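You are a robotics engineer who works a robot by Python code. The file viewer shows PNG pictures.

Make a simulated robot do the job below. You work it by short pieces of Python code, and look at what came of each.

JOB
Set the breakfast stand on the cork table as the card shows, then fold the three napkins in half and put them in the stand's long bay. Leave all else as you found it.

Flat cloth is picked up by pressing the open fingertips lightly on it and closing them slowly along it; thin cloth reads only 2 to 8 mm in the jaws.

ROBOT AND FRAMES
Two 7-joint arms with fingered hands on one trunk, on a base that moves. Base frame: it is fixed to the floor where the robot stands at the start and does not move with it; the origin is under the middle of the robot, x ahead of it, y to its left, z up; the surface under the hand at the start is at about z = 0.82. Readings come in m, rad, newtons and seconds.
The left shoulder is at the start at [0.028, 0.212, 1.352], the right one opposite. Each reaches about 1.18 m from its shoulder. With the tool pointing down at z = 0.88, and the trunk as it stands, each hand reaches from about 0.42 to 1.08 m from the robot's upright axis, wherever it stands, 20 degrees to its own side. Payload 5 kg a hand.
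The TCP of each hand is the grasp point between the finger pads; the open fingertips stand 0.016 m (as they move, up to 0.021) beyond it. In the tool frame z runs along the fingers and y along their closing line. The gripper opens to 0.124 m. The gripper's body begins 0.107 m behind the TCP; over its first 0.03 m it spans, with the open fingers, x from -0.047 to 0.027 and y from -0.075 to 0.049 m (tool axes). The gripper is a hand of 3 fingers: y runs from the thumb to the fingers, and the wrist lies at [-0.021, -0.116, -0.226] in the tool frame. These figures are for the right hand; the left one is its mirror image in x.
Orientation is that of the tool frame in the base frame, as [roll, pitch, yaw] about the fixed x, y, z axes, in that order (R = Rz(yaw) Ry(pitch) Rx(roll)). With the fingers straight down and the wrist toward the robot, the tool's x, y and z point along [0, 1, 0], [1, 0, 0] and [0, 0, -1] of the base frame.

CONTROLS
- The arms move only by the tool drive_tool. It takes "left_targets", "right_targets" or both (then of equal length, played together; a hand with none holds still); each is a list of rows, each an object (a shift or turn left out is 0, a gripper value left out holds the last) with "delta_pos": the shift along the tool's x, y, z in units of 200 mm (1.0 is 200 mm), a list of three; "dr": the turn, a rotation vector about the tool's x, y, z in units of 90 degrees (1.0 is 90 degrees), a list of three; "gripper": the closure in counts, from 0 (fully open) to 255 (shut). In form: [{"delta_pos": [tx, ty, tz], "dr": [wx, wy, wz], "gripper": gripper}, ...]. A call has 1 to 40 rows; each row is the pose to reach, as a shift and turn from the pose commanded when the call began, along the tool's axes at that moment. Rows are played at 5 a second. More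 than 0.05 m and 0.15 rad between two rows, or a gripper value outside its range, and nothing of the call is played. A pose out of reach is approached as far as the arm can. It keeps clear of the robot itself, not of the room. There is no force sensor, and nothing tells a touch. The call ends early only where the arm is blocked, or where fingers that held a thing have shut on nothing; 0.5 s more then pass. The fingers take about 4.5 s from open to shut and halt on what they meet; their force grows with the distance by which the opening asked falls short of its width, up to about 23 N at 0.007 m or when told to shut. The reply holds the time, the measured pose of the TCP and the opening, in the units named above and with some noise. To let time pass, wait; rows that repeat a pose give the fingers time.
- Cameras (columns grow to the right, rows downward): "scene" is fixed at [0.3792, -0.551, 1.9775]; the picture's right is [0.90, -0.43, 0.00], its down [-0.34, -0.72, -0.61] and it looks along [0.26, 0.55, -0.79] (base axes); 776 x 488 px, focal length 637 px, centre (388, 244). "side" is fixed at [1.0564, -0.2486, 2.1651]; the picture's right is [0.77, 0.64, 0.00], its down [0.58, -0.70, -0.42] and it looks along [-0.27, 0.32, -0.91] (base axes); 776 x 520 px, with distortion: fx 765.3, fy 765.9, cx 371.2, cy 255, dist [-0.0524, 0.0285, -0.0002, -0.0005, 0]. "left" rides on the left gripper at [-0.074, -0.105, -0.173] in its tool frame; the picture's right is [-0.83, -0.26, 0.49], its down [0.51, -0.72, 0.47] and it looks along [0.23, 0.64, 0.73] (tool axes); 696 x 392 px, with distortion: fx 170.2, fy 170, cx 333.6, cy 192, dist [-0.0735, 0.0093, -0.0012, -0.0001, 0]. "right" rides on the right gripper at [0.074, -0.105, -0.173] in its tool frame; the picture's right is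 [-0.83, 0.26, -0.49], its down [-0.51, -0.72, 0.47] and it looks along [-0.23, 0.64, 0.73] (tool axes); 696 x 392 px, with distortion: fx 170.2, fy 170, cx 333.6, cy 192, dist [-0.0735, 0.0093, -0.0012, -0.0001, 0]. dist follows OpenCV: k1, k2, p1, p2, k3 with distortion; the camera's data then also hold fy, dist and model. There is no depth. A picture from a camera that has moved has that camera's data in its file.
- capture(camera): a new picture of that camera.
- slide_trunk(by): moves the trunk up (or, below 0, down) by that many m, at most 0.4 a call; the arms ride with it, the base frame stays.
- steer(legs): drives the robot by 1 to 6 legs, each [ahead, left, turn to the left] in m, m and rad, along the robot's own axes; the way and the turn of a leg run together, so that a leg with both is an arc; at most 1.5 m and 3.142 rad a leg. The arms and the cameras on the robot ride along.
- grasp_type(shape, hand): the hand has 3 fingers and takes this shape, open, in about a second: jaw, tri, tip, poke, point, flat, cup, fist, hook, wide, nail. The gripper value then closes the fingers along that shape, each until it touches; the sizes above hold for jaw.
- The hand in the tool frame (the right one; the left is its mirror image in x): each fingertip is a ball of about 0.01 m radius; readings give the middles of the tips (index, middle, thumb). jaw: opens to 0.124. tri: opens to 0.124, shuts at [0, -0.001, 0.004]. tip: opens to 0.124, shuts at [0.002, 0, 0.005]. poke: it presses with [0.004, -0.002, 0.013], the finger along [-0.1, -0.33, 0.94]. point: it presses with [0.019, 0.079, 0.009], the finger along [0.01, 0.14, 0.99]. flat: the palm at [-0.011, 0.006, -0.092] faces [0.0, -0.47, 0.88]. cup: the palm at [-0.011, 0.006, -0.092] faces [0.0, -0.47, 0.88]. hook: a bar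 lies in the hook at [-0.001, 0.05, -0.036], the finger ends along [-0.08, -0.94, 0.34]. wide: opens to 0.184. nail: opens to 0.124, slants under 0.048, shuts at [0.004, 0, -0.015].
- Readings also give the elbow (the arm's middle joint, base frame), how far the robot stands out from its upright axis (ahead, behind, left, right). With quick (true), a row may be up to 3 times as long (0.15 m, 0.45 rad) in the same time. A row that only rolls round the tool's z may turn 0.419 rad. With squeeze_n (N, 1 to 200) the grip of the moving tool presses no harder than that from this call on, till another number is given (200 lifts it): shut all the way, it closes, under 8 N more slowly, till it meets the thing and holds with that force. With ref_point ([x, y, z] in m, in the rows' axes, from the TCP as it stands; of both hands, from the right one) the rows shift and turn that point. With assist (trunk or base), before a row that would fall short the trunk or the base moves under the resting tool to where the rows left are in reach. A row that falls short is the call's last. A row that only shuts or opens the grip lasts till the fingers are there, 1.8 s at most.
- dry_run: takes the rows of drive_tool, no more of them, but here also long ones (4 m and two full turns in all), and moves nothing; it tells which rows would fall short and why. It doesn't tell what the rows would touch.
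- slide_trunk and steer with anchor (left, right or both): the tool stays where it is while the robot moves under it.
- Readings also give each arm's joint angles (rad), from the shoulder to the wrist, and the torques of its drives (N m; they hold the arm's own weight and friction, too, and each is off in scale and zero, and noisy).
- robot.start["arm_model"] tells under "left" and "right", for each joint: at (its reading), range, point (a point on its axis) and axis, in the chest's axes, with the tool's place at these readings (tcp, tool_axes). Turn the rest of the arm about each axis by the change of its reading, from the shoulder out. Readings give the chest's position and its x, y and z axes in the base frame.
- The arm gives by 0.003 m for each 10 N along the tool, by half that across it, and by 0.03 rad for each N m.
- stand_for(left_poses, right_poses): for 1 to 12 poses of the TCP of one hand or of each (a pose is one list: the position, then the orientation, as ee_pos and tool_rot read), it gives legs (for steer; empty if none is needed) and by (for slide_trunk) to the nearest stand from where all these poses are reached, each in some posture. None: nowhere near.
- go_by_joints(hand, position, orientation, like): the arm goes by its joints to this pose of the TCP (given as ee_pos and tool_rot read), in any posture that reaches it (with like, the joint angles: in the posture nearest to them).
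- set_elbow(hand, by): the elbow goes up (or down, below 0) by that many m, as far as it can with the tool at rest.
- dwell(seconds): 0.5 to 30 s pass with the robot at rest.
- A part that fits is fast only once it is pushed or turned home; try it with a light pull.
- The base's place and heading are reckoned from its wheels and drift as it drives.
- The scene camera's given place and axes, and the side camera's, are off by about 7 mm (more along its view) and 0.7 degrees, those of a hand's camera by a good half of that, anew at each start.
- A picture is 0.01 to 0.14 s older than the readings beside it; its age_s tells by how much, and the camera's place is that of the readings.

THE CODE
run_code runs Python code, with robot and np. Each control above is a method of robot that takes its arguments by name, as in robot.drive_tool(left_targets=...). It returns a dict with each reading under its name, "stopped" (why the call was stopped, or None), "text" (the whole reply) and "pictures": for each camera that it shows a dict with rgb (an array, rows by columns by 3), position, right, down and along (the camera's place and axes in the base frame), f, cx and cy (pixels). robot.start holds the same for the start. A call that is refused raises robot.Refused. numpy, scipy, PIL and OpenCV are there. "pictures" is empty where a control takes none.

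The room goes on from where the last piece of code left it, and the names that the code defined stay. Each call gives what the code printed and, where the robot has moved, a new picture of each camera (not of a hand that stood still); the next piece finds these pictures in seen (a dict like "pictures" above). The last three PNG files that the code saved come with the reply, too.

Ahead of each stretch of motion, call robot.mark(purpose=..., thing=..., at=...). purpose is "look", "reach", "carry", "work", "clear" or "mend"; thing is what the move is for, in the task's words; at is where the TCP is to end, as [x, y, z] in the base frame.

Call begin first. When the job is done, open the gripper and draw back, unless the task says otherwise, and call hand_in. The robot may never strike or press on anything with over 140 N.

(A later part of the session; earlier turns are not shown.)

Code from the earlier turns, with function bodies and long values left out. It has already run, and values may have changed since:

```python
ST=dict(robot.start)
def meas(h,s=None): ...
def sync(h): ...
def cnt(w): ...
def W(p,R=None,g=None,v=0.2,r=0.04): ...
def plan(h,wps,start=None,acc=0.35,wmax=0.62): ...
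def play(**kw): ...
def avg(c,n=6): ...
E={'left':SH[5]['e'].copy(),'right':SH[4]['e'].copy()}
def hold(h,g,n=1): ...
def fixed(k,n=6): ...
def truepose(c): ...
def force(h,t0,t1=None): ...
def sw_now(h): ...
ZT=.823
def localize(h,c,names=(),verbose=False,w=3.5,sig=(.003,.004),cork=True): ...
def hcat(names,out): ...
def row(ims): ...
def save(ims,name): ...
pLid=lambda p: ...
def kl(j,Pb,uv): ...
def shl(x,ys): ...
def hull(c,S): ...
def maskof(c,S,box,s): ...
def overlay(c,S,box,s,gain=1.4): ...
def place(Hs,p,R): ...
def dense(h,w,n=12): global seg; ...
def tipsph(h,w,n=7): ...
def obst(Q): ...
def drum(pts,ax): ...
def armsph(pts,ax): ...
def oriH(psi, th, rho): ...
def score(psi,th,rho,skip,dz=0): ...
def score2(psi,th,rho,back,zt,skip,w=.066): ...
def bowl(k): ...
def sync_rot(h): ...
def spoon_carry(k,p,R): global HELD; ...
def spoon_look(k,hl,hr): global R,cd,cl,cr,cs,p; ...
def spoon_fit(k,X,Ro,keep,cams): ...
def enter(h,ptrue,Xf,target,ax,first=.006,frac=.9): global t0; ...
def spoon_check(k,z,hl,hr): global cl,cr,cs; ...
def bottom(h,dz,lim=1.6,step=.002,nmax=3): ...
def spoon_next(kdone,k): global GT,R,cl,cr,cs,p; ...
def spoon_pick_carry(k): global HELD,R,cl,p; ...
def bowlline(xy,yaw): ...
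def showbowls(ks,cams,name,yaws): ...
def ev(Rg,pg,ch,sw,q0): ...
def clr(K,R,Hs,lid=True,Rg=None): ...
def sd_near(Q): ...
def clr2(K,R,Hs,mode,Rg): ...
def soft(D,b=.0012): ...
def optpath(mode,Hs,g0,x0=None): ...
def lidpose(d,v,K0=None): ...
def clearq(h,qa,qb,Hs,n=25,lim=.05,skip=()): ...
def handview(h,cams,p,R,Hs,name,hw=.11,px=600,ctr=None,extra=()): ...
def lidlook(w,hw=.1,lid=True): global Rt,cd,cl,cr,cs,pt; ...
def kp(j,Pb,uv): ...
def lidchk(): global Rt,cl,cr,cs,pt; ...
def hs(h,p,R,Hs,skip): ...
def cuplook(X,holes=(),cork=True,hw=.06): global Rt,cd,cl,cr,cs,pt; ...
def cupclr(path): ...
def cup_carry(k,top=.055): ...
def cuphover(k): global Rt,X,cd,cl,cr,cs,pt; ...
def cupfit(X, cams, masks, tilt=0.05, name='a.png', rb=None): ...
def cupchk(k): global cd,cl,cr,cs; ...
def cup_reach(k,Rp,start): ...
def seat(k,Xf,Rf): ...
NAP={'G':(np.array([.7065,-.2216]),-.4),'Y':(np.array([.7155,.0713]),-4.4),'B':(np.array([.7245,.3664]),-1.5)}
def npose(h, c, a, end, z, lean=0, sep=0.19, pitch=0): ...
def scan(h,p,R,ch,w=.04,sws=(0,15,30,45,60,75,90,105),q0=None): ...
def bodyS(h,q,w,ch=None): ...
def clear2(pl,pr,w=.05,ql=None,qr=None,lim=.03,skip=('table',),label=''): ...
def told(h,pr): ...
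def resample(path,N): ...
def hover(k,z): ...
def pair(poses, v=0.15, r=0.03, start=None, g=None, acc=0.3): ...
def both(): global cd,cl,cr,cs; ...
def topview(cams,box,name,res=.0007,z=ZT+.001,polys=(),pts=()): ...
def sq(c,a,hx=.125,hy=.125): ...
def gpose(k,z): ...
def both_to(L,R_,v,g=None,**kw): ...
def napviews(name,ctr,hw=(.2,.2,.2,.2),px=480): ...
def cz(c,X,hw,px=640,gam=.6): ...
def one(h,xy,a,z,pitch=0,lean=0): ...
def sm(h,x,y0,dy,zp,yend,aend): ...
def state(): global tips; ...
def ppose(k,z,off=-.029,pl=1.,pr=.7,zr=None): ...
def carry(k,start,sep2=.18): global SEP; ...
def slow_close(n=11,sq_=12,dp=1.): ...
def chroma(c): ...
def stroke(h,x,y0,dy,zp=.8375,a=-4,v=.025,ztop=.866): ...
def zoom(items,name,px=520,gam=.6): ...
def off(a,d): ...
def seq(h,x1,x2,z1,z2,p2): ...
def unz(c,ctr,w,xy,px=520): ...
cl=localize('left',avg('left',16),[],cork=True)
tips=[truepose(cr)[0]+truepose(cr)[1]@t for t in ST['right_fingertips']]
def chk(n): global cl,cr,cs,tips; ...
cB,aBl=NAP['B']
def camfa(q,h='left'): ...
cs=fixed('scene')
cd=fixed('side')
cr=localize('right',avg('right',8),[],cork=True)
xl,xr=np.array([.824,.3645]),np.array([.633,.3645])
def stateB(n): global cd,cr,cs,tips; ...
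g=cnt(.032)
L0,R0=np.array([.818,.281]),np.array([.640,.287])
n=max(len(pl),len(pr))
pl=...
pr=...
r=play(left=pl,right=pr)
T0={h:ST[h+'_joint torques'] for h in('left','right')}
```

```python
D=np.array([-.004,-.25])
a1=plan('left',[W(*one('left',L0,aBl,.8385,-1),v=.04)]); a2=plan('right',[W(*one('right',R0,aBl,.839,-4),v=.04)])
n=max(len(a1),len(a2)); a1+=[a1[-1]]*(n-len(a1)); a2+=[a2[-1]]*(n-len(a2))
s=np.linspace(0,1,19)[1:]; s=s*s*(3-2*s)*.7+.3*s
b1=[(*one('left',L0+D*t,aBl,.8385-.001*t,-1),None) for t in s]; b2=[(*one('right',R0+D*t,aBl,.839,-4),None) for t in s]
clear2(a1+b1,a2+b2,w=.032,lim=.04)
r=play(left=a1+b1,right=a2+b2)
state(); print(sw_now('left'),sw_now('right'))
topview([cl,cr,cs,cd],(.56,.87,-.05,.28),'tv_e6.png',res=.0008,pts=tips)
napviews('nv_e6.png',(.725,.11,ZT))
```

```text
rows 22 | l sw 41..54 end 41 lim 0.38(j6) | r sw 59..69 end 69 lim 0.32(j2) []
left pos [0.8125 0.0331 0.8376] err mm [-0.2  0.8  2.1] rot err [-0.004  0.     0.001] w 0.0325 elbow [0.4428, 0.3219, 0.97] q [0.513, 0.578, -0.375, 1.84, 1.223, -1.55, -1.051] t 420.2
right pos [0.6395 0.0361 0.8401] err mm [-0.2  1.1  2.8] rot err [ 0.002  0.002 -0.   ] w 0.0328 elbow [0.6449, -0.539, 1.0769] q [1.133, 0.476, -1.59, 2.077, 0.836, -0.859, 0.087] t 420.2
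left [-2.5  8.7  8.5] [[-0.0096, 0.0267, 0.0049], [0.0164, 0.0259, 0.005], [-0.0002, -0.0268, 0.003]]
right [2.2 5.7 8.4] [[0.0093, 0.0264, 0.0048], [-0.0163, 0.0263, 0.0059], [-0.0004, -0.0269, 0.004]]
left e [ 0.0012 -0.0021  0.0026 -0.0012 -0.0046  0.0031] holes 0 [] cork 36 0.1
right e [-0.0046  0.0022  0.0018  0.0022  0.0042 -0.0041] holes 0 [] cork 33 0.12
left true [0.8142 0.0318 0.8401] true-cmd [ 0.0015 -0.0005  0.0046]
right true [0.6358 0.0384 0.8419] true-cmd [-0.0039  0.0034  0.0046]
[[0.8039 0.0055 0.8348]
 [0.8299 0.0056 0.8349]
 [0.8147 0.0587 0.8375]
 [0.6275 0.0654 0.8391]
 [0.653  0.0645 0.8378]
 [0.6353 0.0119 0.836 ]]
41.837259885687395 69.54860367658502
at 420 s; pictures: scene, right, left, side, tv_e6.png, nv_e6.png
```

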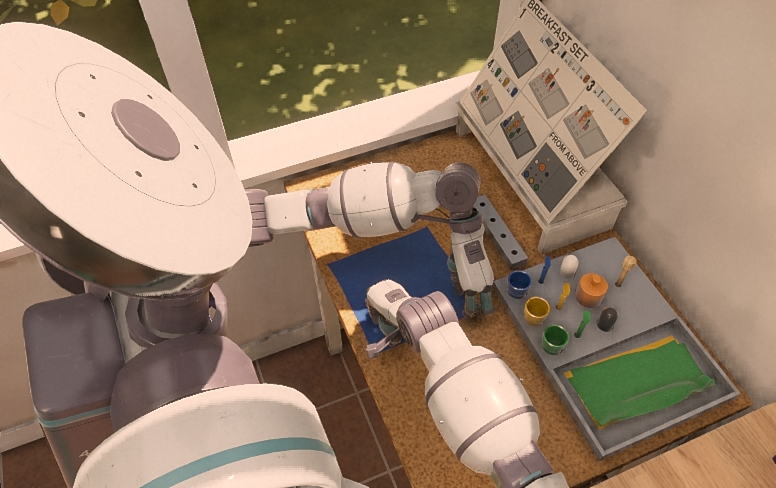

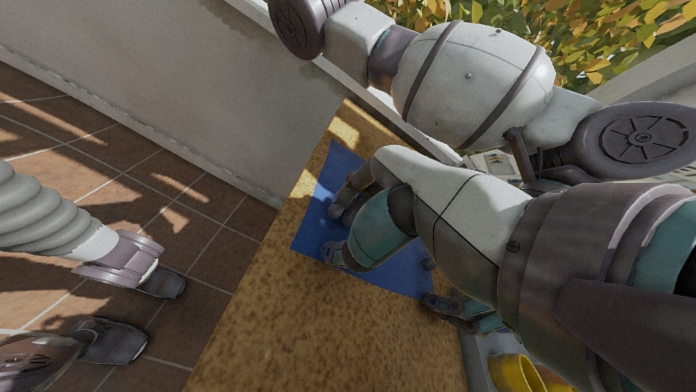

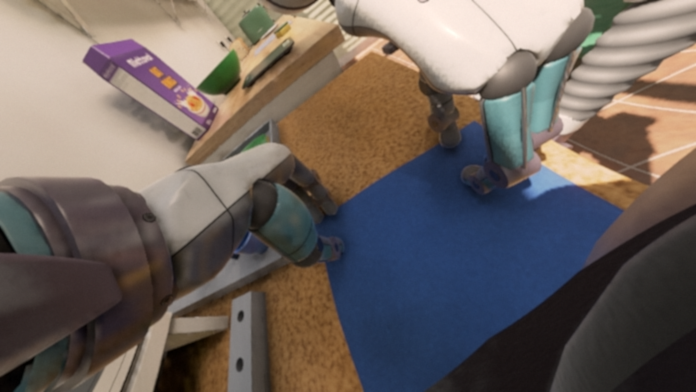

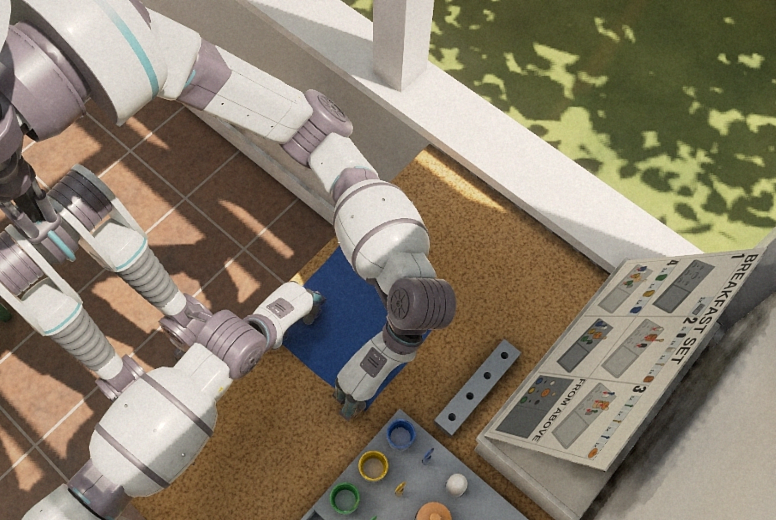

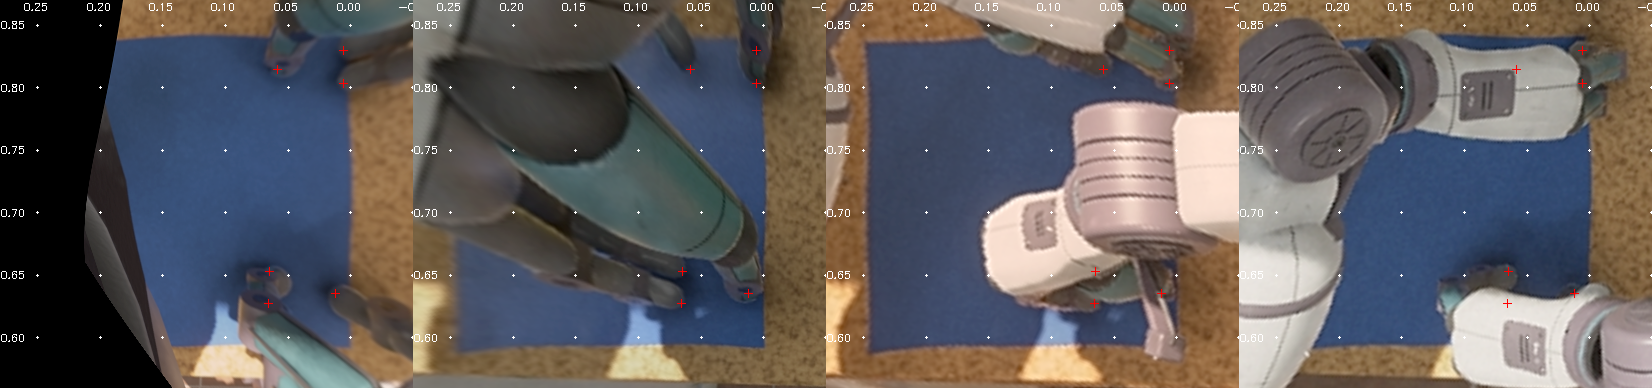

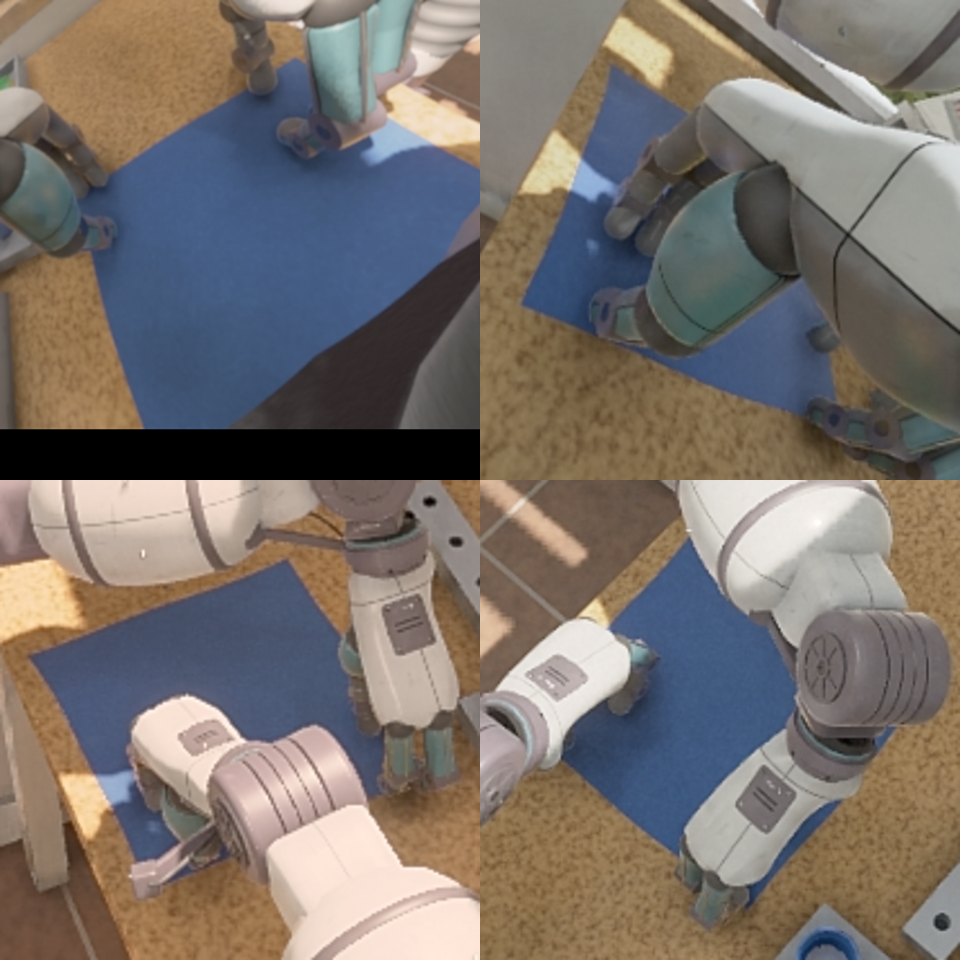

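```python
aBl=0.; xl,xr=np.array([.813,.1225]),np.array([.621,.1225]); NAP['B']=(np.array([.717,.1225]),0.)
robot.mark(purpose='reach',thing='blue napkin',at=[.813,.1225,.835])
pl=plan('left',[W(*one('left',L0+D,-1.8,.857,-1),v=.07,r=.008),W(*one('left',xl,aBl,.857,.4),v=.12,r=.008),W(*one('left',xl,aBl,.8350,.4),v=.035)])
pr=plan('right',[W(*one('right',R0+D,-1.8,.859,-4),v=.07,r=.008),W(*one('right',xr,aBl,.857,-.2),v=.12,r=.008),W(*one('right',xr,aBl,.8355,-.2),v=.035)])
clear2(pl,pr,w=.032,lim=.05); print(len(pl),len(pr))
r=play(left=pl,right=pr)
state()
topview([cl,cr,cs,cd],(.56,.87,-.05,.28),'tv_e7.png',res=.0008,pts=tips)
```

```text
rows 10 | l sw 41..46 end 46 lim 0.44(j6) | r sw 65..69 end 65 lim 0.42(j4) [('lhand:stand', 0.046, 0)]
10 9
left pos [0.8115 0.1235 0.8372] err mm [-0.2 -0.3  4.2] rot err [ 0.003 -0.004  0.   ] w 0.0337 elbow [0.414, 0.365, 0.991] q [0.45, 0.679, -0.257, 1.792, 1.332, -1.545, -1.166] t 422.4
right pos [0.6255 0.1199 0.8378] err mm [ 0.8 -0.6  4. ] rot err [-0.004 -0.002 -0.   ] w 0.0328 elbow [0.6729, -0.4381, 1.0639] q [1.148, 0.257, -1.607, 1.951, 0.819, -0.979, 0.147] t 422.4
left [-1.7  5.1 13.7] [[-0.0084, 0.0261, 0.0051], [0.0164, 0.0259, 0.005], [-0.0002, -0.0268, 0.003]]
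right [ 0.8 -2.1 13.8] [[0.0093, 0.0264, 0.0048], [-0.0163, 0.0263, 0.0059], [0.0001, -0.0282, 0.0041]]
left e [ 0.0014 -0.002   0.0023 -0.0007 -0.0027  0.0031] holes 0 [] cork 43 0.11
right e [-0.005   0.0019  0.002   0.0035  0.0012 -0.0038] holes 0 [] cork 9 0.11
left true [0.8132 0.1224 0.8394] true-cmd [ 0.0015 -0.0014  0.0064]
right true [0.6217 0.1217 0.8398] true-cmd [-0.003   0.0012  0.006 ]
[[0.8049 0.0962 0.8343]
 [0.8297 0.0965 0.8346]
 [0.8129 0.1491 0.8362]
 [0.6125 0.1482 0.835 ]
 [0.6381 0.148  0.8339]
 [0.6215 0.0936 0.8357]]
at 422 s; pictures: scene, right, left, side, tv_e7.png
```

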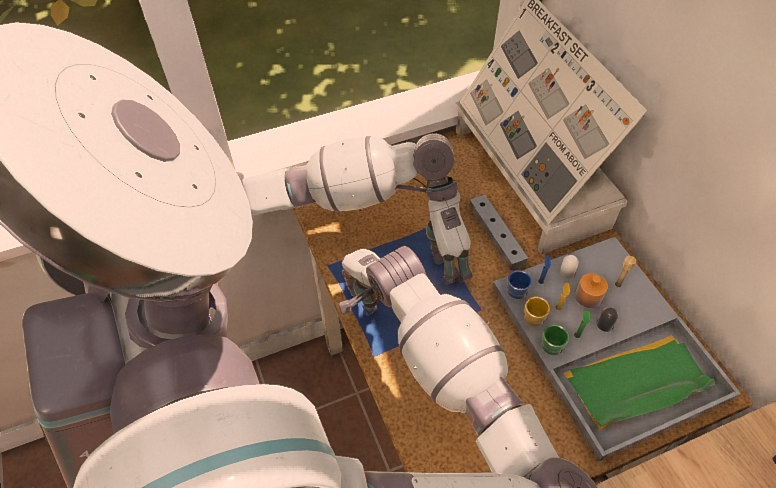

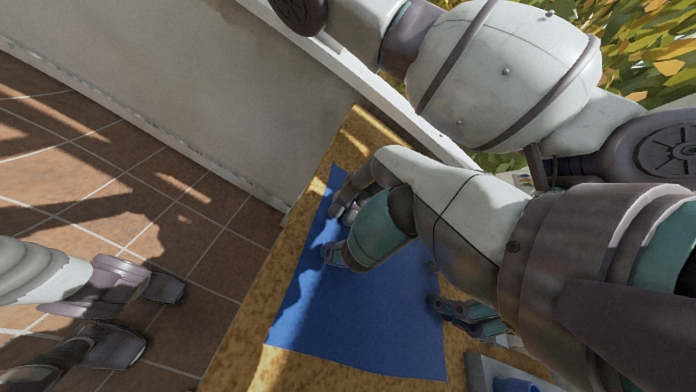

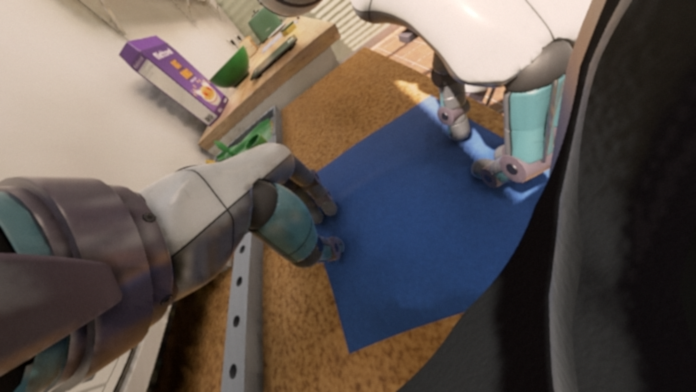

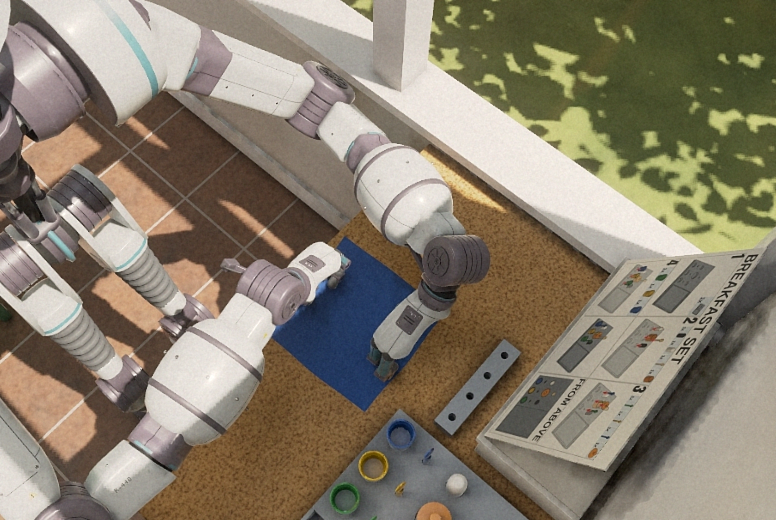

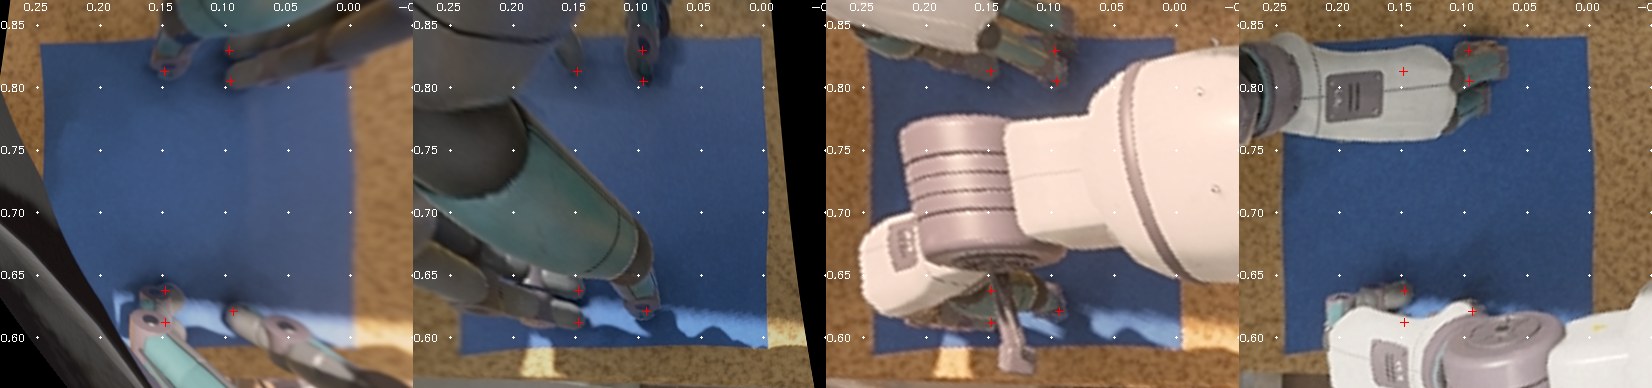

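```python
r=play(left=hold('left',255,1),right=hold('right',255,1),squeeze_n=15)
print(r['stopped'])
state()
topview([cl,cr,cs,cd],(.56,.87,-.05,.28),'tv_e8.png',res=.0008,pts=tips)
pL=(*xl,.84); pR=(*xr,.84)
zoom([(cl,pL,.07),(cr,pL,.07),(cd,pL,.07),(cl,pR,.07),(cr,pR,.07),(cd,pR,.07)],'z_e8.png',gam=.8)
```

```text
left pos [0.8113 0.1227 0.8347] err mm [-0.4 -1.1  1.7] rot err [ 0.003 -0.004  0.   ] w 0.0063 elbow [0.413, 0.365, 0.9899] q [0.45, 0.679, -0.257, 1.791, 1.332, -1.543, -1.169] t 424.7
right pos [0.6254 0.1182 0.838 ] err mm [ 0.7 -2.3  4.2] rot err [-0.009  0.    -0.   ] w 0.0 elbow [0.6741, -0.4382, 1.0641] q [1.152, 0.257, -1.607, 1.953, 0.822, -0.986, 0.147] t 424.7
None
left [-1.8  3.4  5.1] [[-0.0084, 0.0097, 0.0017], [0.0165, 0.0009, 0.0031], [-0.0003, -0.0054, -0.0001]]
right [-1.2 -8.6 13.3] [[0.0094, 0.0006, 0.0031], [-0.015, -0.0018, 0.003], [-0.0004, -0.0121, 0.0037]]
left e [ 0.0012 -0.0021  0.0023  0.0001 -0.0032  0.0032] holes 0 [] cork 46 0.12
right e [-0.0049  0.0016  0.002   0.0034  0.0014 -0.0026] holes 0 [] cork 17 0.19
left true [0.8129 0.1214 0.8371] true-cmd [ 0.0012 -0.0024  0.0041]
right true [0.6213 0.1198 0.8398] true-cmd [-0.0034 -0.0007  0.006 ]
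[[0.8046 0.1117 0.8353]
 [0.8295 0.1206 0.8341]
 [0.8126 0.1268 0.8371]
 [0.6119 0.1204 0.8367]
 [0.6363 0.118  0.8368]
 [0.6217 0.1077 0.8361]]
at 425 s; pictures: scene, right, left, side, tv_e8.png, z_e8.png
```

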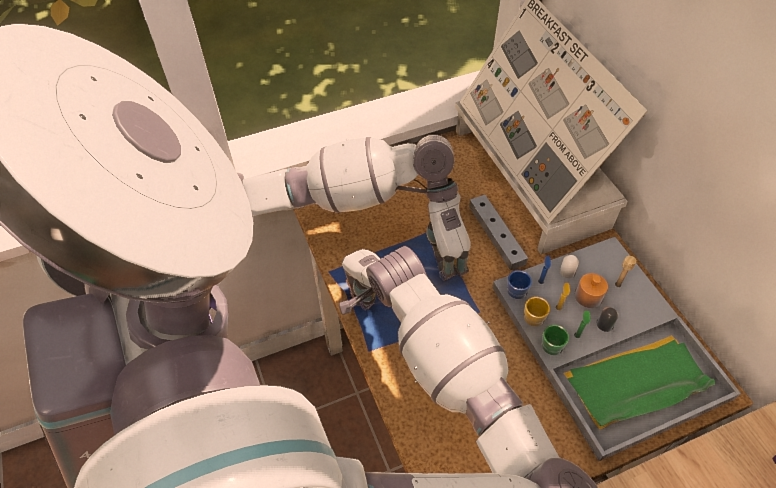

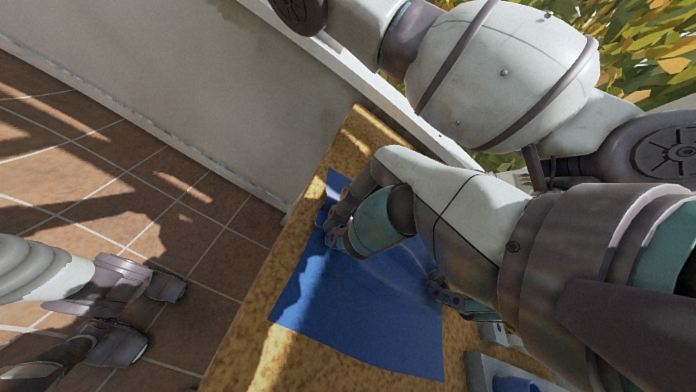

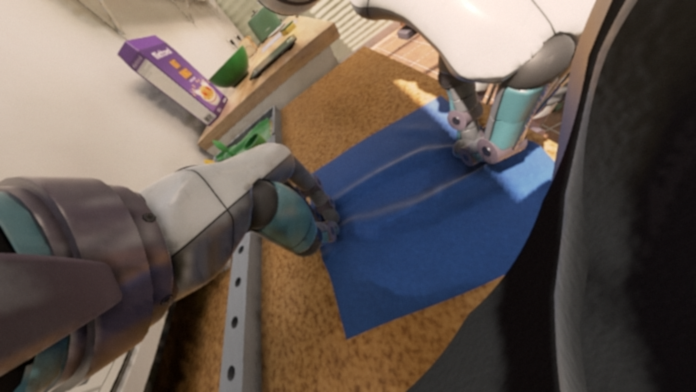

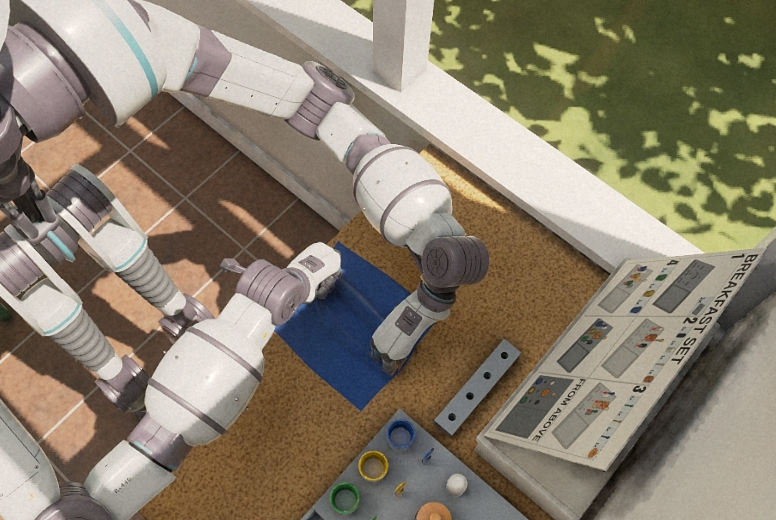

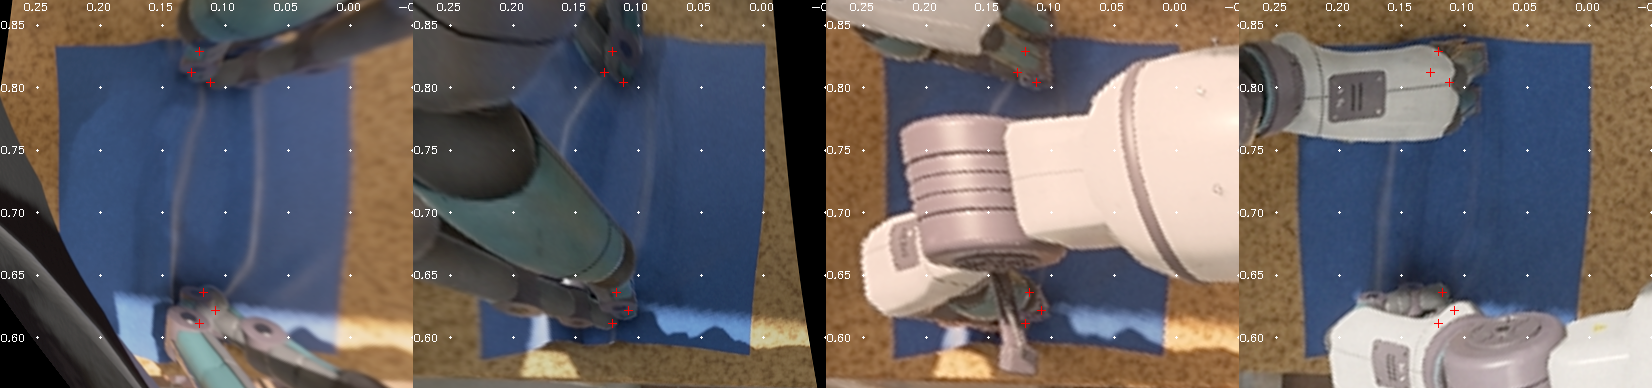

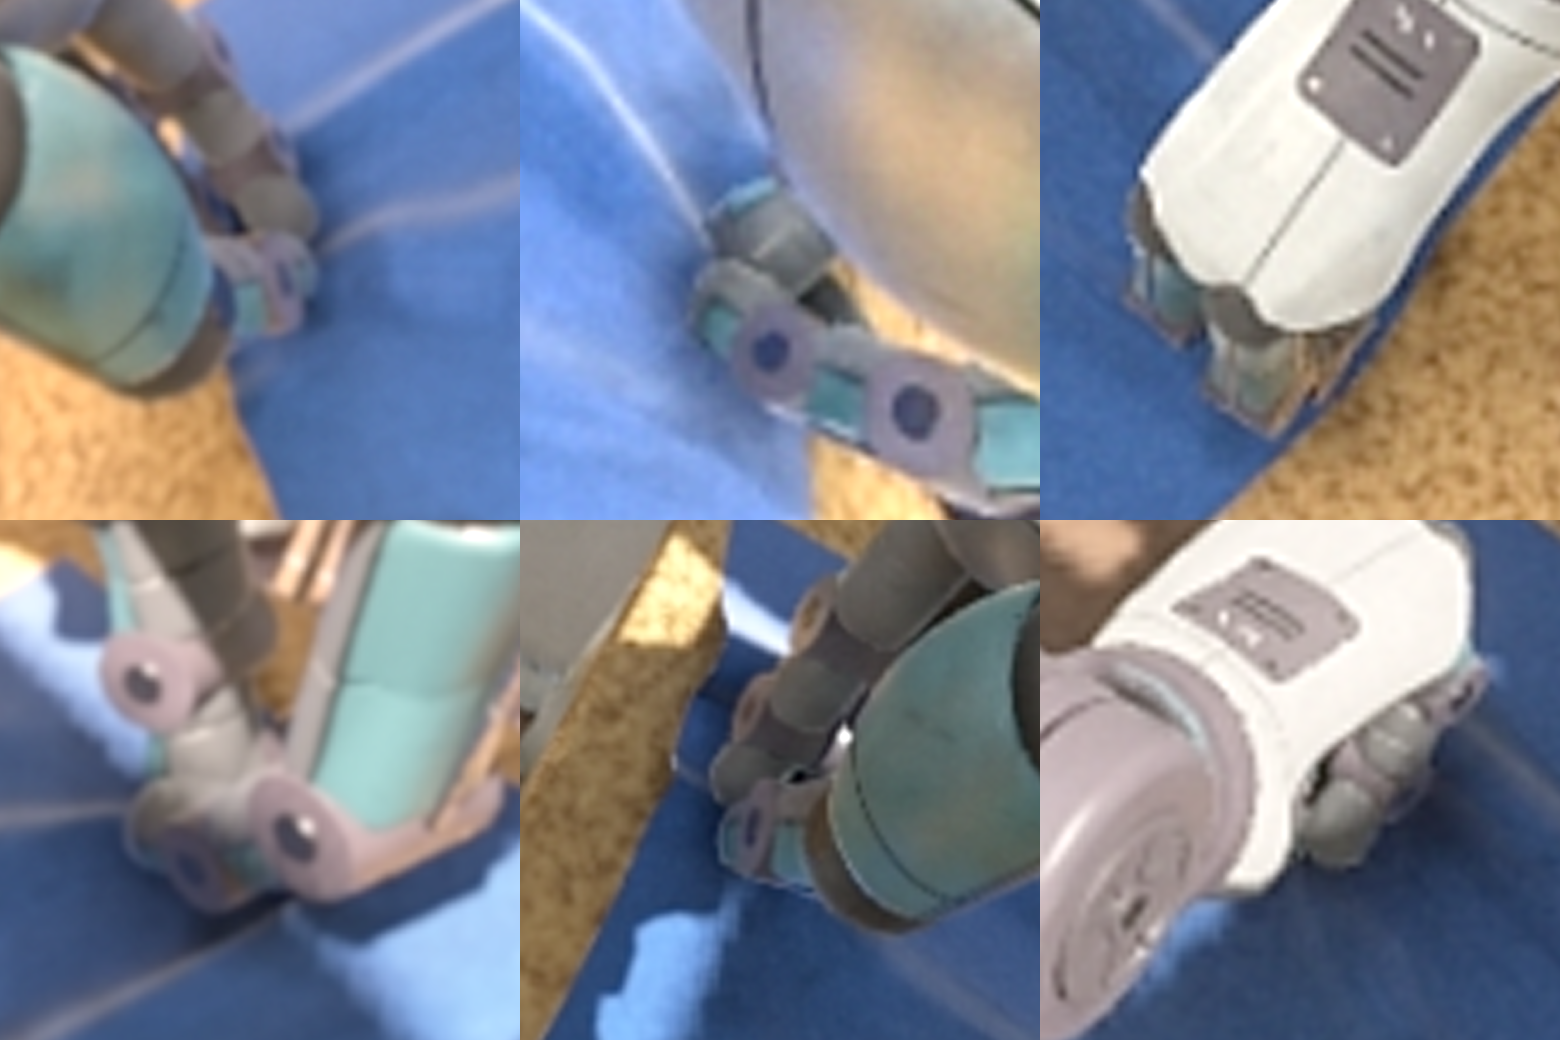

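```python
robot.mark(purpose='work',thing='blue napkin',at=[.813,.1225,.854])
zz=[.8375,.839,.841,.845,.850,.854]
pl=[(*one('left',xl,aBl,z,.4),None) for z in zz]; pr=[(*one('right',xr,aBl,z,-.2),None) for z in zz]
r=play(left=pl,right=pr)
if r['stopped']: sync('left'); sync('right')
state()
topview([cl,cr,cs,cd],(.56,.87,-.05,.28),'tv_e9.png',res=.0008,pts=tips)
zoom([(cl,pL,.07),(cr,pL,.07),(cd,pL,.07),(cl,pR,.07),(cr,pR,.07),(cd,pR,.07)],'z_e9.png',gam=.8)
```

```text
STOPPED: stopped in row 6 (left hand): the held thing left the tool; the commanded pose is now the measured one
clock: 426.2
left_ee_pos: [0.8115, 0.1235, 0.8504]
left_tool_rot: [3.135, -0.003, 0.0]
left_gripper_width: 0.0
left_shape: jaw
left_fingertips: [[-0.0086, 0.0082, 0.0056], [0.0158, 0.0051, 0.0055], [-0.0005, -0.0087, 0.0037]]
left_joint angles: [0.459, 0.688, -0.25, 1.813, 1.346, -1.557, -1.145]
left_joint torques: [26.77, 20.98, 10.74, 10.88, 0.81, -0.02, 0.48]
left_elbow: [0.416, 0.369, 0.994]
right_ee_pos: [0.6255, 0.1207, 0.85]
right_tool_rot: [3.136, 0.002, 3.142]
right_gripper_width: 0.0
right_shape: jaw
right_fingertips: [[0.0093, 0.002, 0.0033], [-0.0151, -0.0006, 0.0029], [-0.0012, -0.0102, 0.0048]]
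right_joint angles: [1.159, 0.258, -1.597, 1.97, 0.827, -0.993, 0.155]
right_joint torques: [40.96, -8.04, 20.66, 9.47, 0.14, 1.3, 0.12]
right_elbow: [0.6759, -0.4381, 1.0668]
left joints allow a turn about the tool's z of: [2.443, -1.222]
right joints allow a turn about the tool's z of: [2.094, -1.745]
trunk travel left (down, up): [-0.535, 0.029]
robot x, y, heading: [0.2706, -0.1418, 0.006]
stands out: [0.61, 0.26, 0.6, 0.36]
chest position: [0.2795, -0.1399, 1.3566]
chest axes: [[0.9729, 0.002, -0.231], [-0.0021, 1.0, -0.0001], [0.231, 0.0006, 0.9729]]
stopped in row 6 (left hand): the held thing left the tool; the commanded pose is now the measured one
left pos [0.8115 0.1235 0.8504] err mm [-0.2 -0.3 -1.6] rot err [ 0.    -0.003  0.   ] w 0.0 elbow [0.416, 0.369, 0.994] q [0.459, 0.688, -0.25, 1.813, 1.346, -1.557, -1.145] t 426.2
right pos [0.6255 0.1207 0.85  ] err mm [ 0.8  0.2 -2.3] rot err [ 0.002 -0.002  0.   ] w 0.0 elbow [0.6759, -0.4381, 1.0668] q [1.159, 0.258, -1.597, 1.97, 0.827, -0.993, 0.155] t 426.2
left [-1.   3.9  4.7] [[-0.0086, 0.0082, 0.0056], [0.0158, 0.0051, 0.0055], [-0.0005, -0.0087, 0.0037]]
right [0.6 0.8 3.3] [[0.0093, 0.002, 0.0033], [-0.0151, -0.0006, 0.0029], [-0.0012, -0.0102, 0.0048]]
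left e [ 0.0013 -0.0018  0.0019  0.0002 -0.0036  0.0038] holes 0 [] cork 49 0.14
right e [-0.004   0.0022  0.0014  0.0035  0.0014 -0.0045] holes 0 [] cork 19 0.12
left true [0.8129 0.1221 0.8524] true-cmd [ 0.0014 -0.0014  0.002 ]
right true [0.6225 0.1227 0.851 ] true-cmd [-0.003  0.002  0.001]
[[0.8044 0.1139 0.8467]
 [0.8288 0.1171 0.847 ]
 [0.8124 0.1308 0.8486]
 [0.6132 0.1248 0.8477]
 [0.6376 0.1221 0.848 ]
 [0.6237 0.1126 0.8461]]
at 426 s; pictures: scene, right, left, side, tv_e9.png, z_e9.png
```

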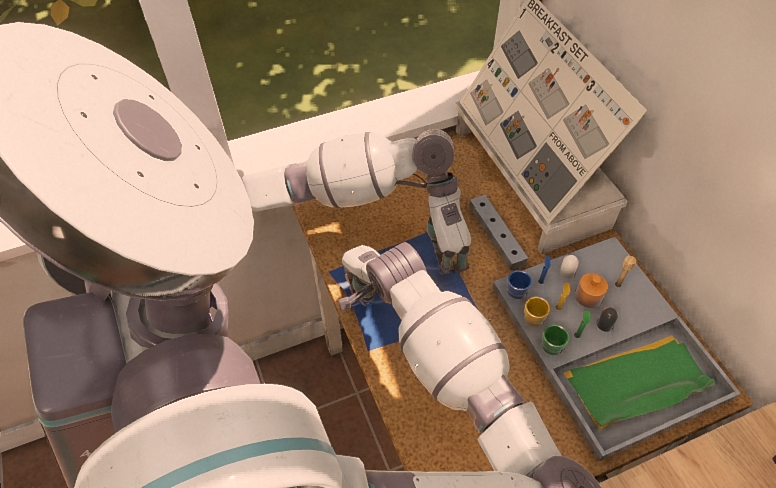

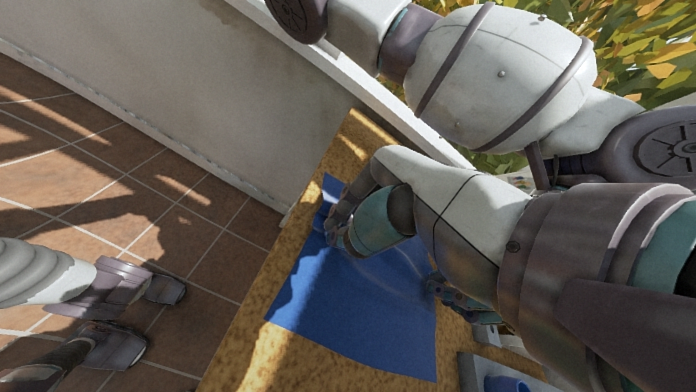

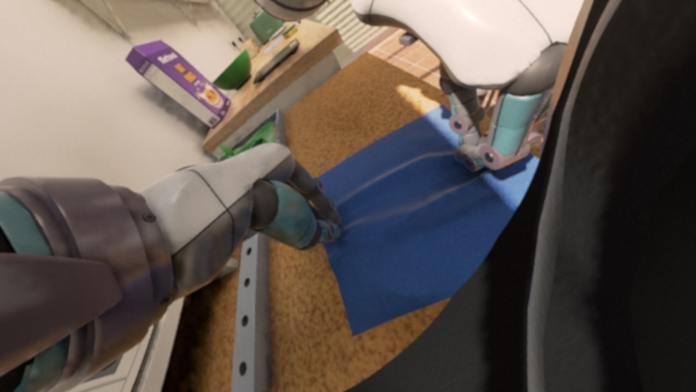

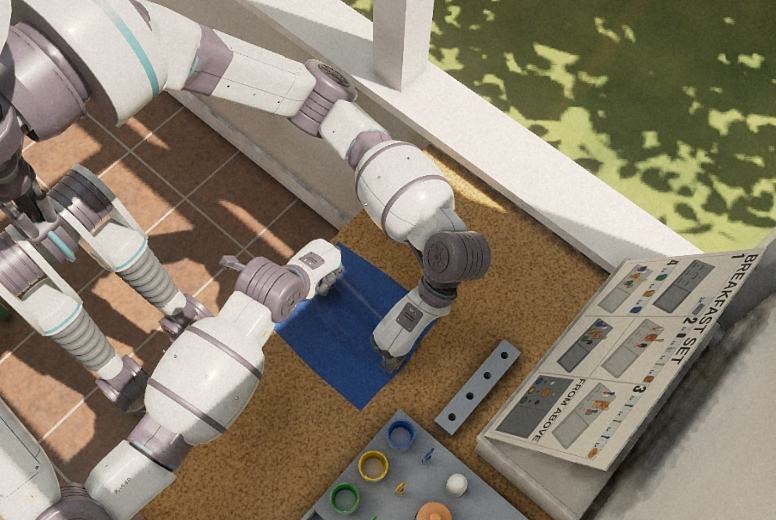

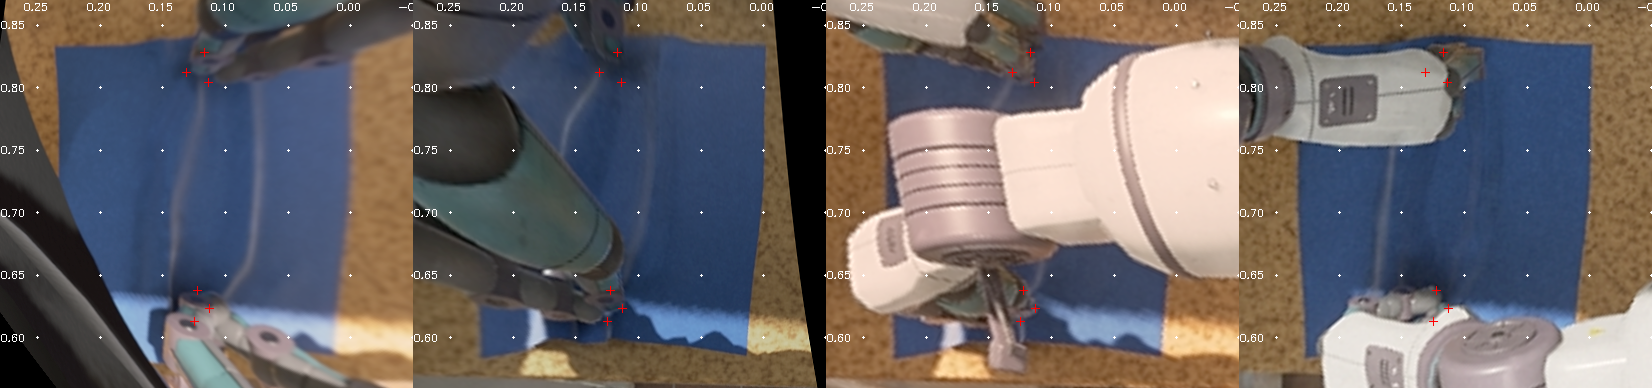

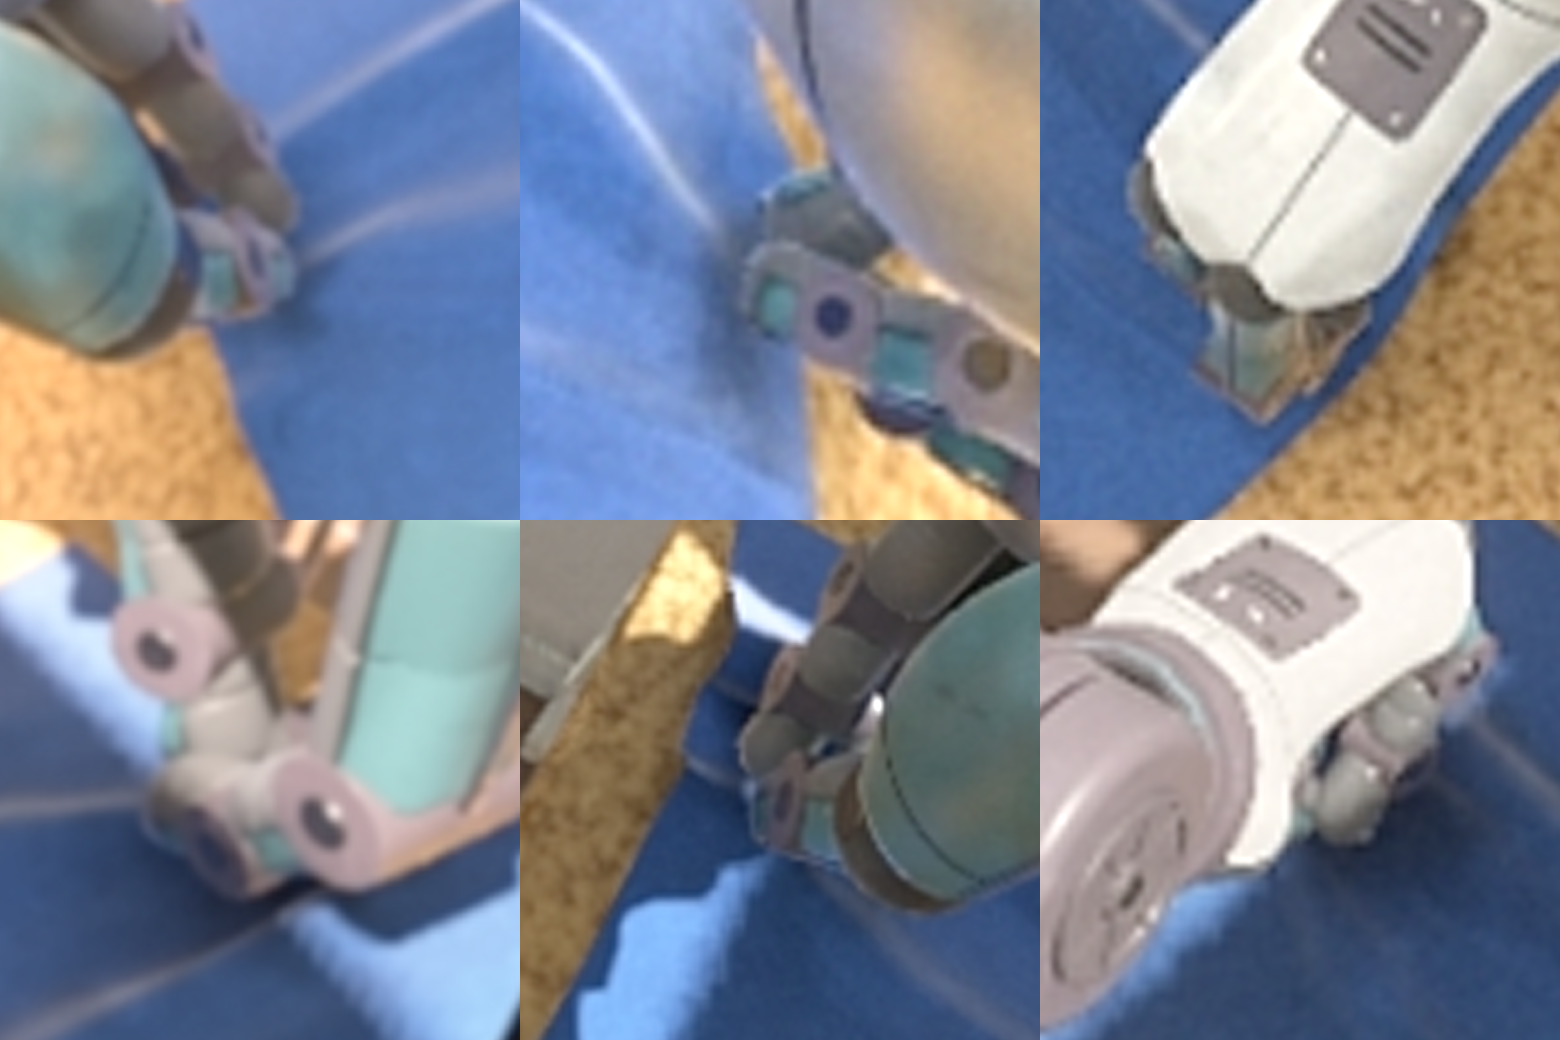

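```python
robot.mark(purpose='mend',thing='blue napkin',at=[.813,.125,.842])
g=cnt(.05)
pl=[(*one('left',xl,aBl,.857,0),None)]+[(*one('left',xl,aBl,.859,-6*t),g) for t in np.linspace(0,1,10)]
pr=[(*one('right',xr,aBl,.857,0),None)]+[(*one('right',xr,aBl,.859,-6*t),g) for t in np.linspace(0,1,10)]
r=play(left=pl,right=pr,squeeze_n=6)
T0={h:ST[h+'_joint torques'] for h in('left','right')}
state()
topview([cl,cr,cs,cd],(.56,.87,-.05,.28),'tv_f1.png',res=.0008,pts=tips)
c1=dict(cl); c1['rgb']=avg('left',24)['rgb']; c2=dict(cr); c2['rgb']=avg('right',24)['rgb']
pL=(*xl,.83); pR=(*xr,.83)
zoom([(c1,pL,.07),(c2,pL,.07),(cs,pL,.07),(c1,pR,.07),(c2,pR,.07),(cd,pR,.07)],'z_f1.png',gam=.8)
```

```text
left pos [0.8113 0.1241 0.8571] err mm [-0.4  0.3  0.1] rot err [-0.    -0.003  0.002] w 0.0498 elbow [0.428, 0.3719, 1.0009] q [0.496, 0.702, -0.305, 1.855, 1.258, -1.59, -1.072] t 429.1
right pos [0.6245 0.1209 0.857 ] err mm [-0.2  0.4 -0.3] rot err [-0.005  0.002  0.002] w 0.049 elbow [0.6642, -0.4592, 1.059] q [1.127, 0.304, -1.576, 1.998, 0.812, -0.904, 0.127] t 429.1
left [-0. -0. -0.] [[-0.0094, 0.0336, 0.0056], [0.0164, 0.0347, 0.0044], [0.0006, -0.0359, 0.0038]]
right [-0. -0. -0.] [[0.0088, 0.0345, 0.0053], [-0.0153, 0.0342, 0.0051], [-0.0004, -0.0353, 0.0031]]
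left e [ 0.0016 -0.0021  0.0023 -0.0008 -0.0044  0.0029] holes 0 [] cork 47 0.1
right e [-0.0042  0.0019  0.0012  0.0029  0.0012 -0.0044] holes 0 [] cork 11 0.12
left true [0.8131 0.1226 0.8594] true-cmd [ 0.0014 -0.0012  0.0024]
right true [0.6215 0.1228 0.8578] true-cmd [-0.0032  0.0023  0.0005]
[[0.8039 0.0898 0.8502]
 [0.8297 0.0887 0.8515]
 [0.8136 0.1587 0.8593]
 [0.6128 0.1577 0.856 ]
 [0.6369 0.1573 0.8561]
 [0.6218 0.088  0.8511]]
at 429 s; pictures: scene, right, left, side, tv_f1.png, z_f1.png
```

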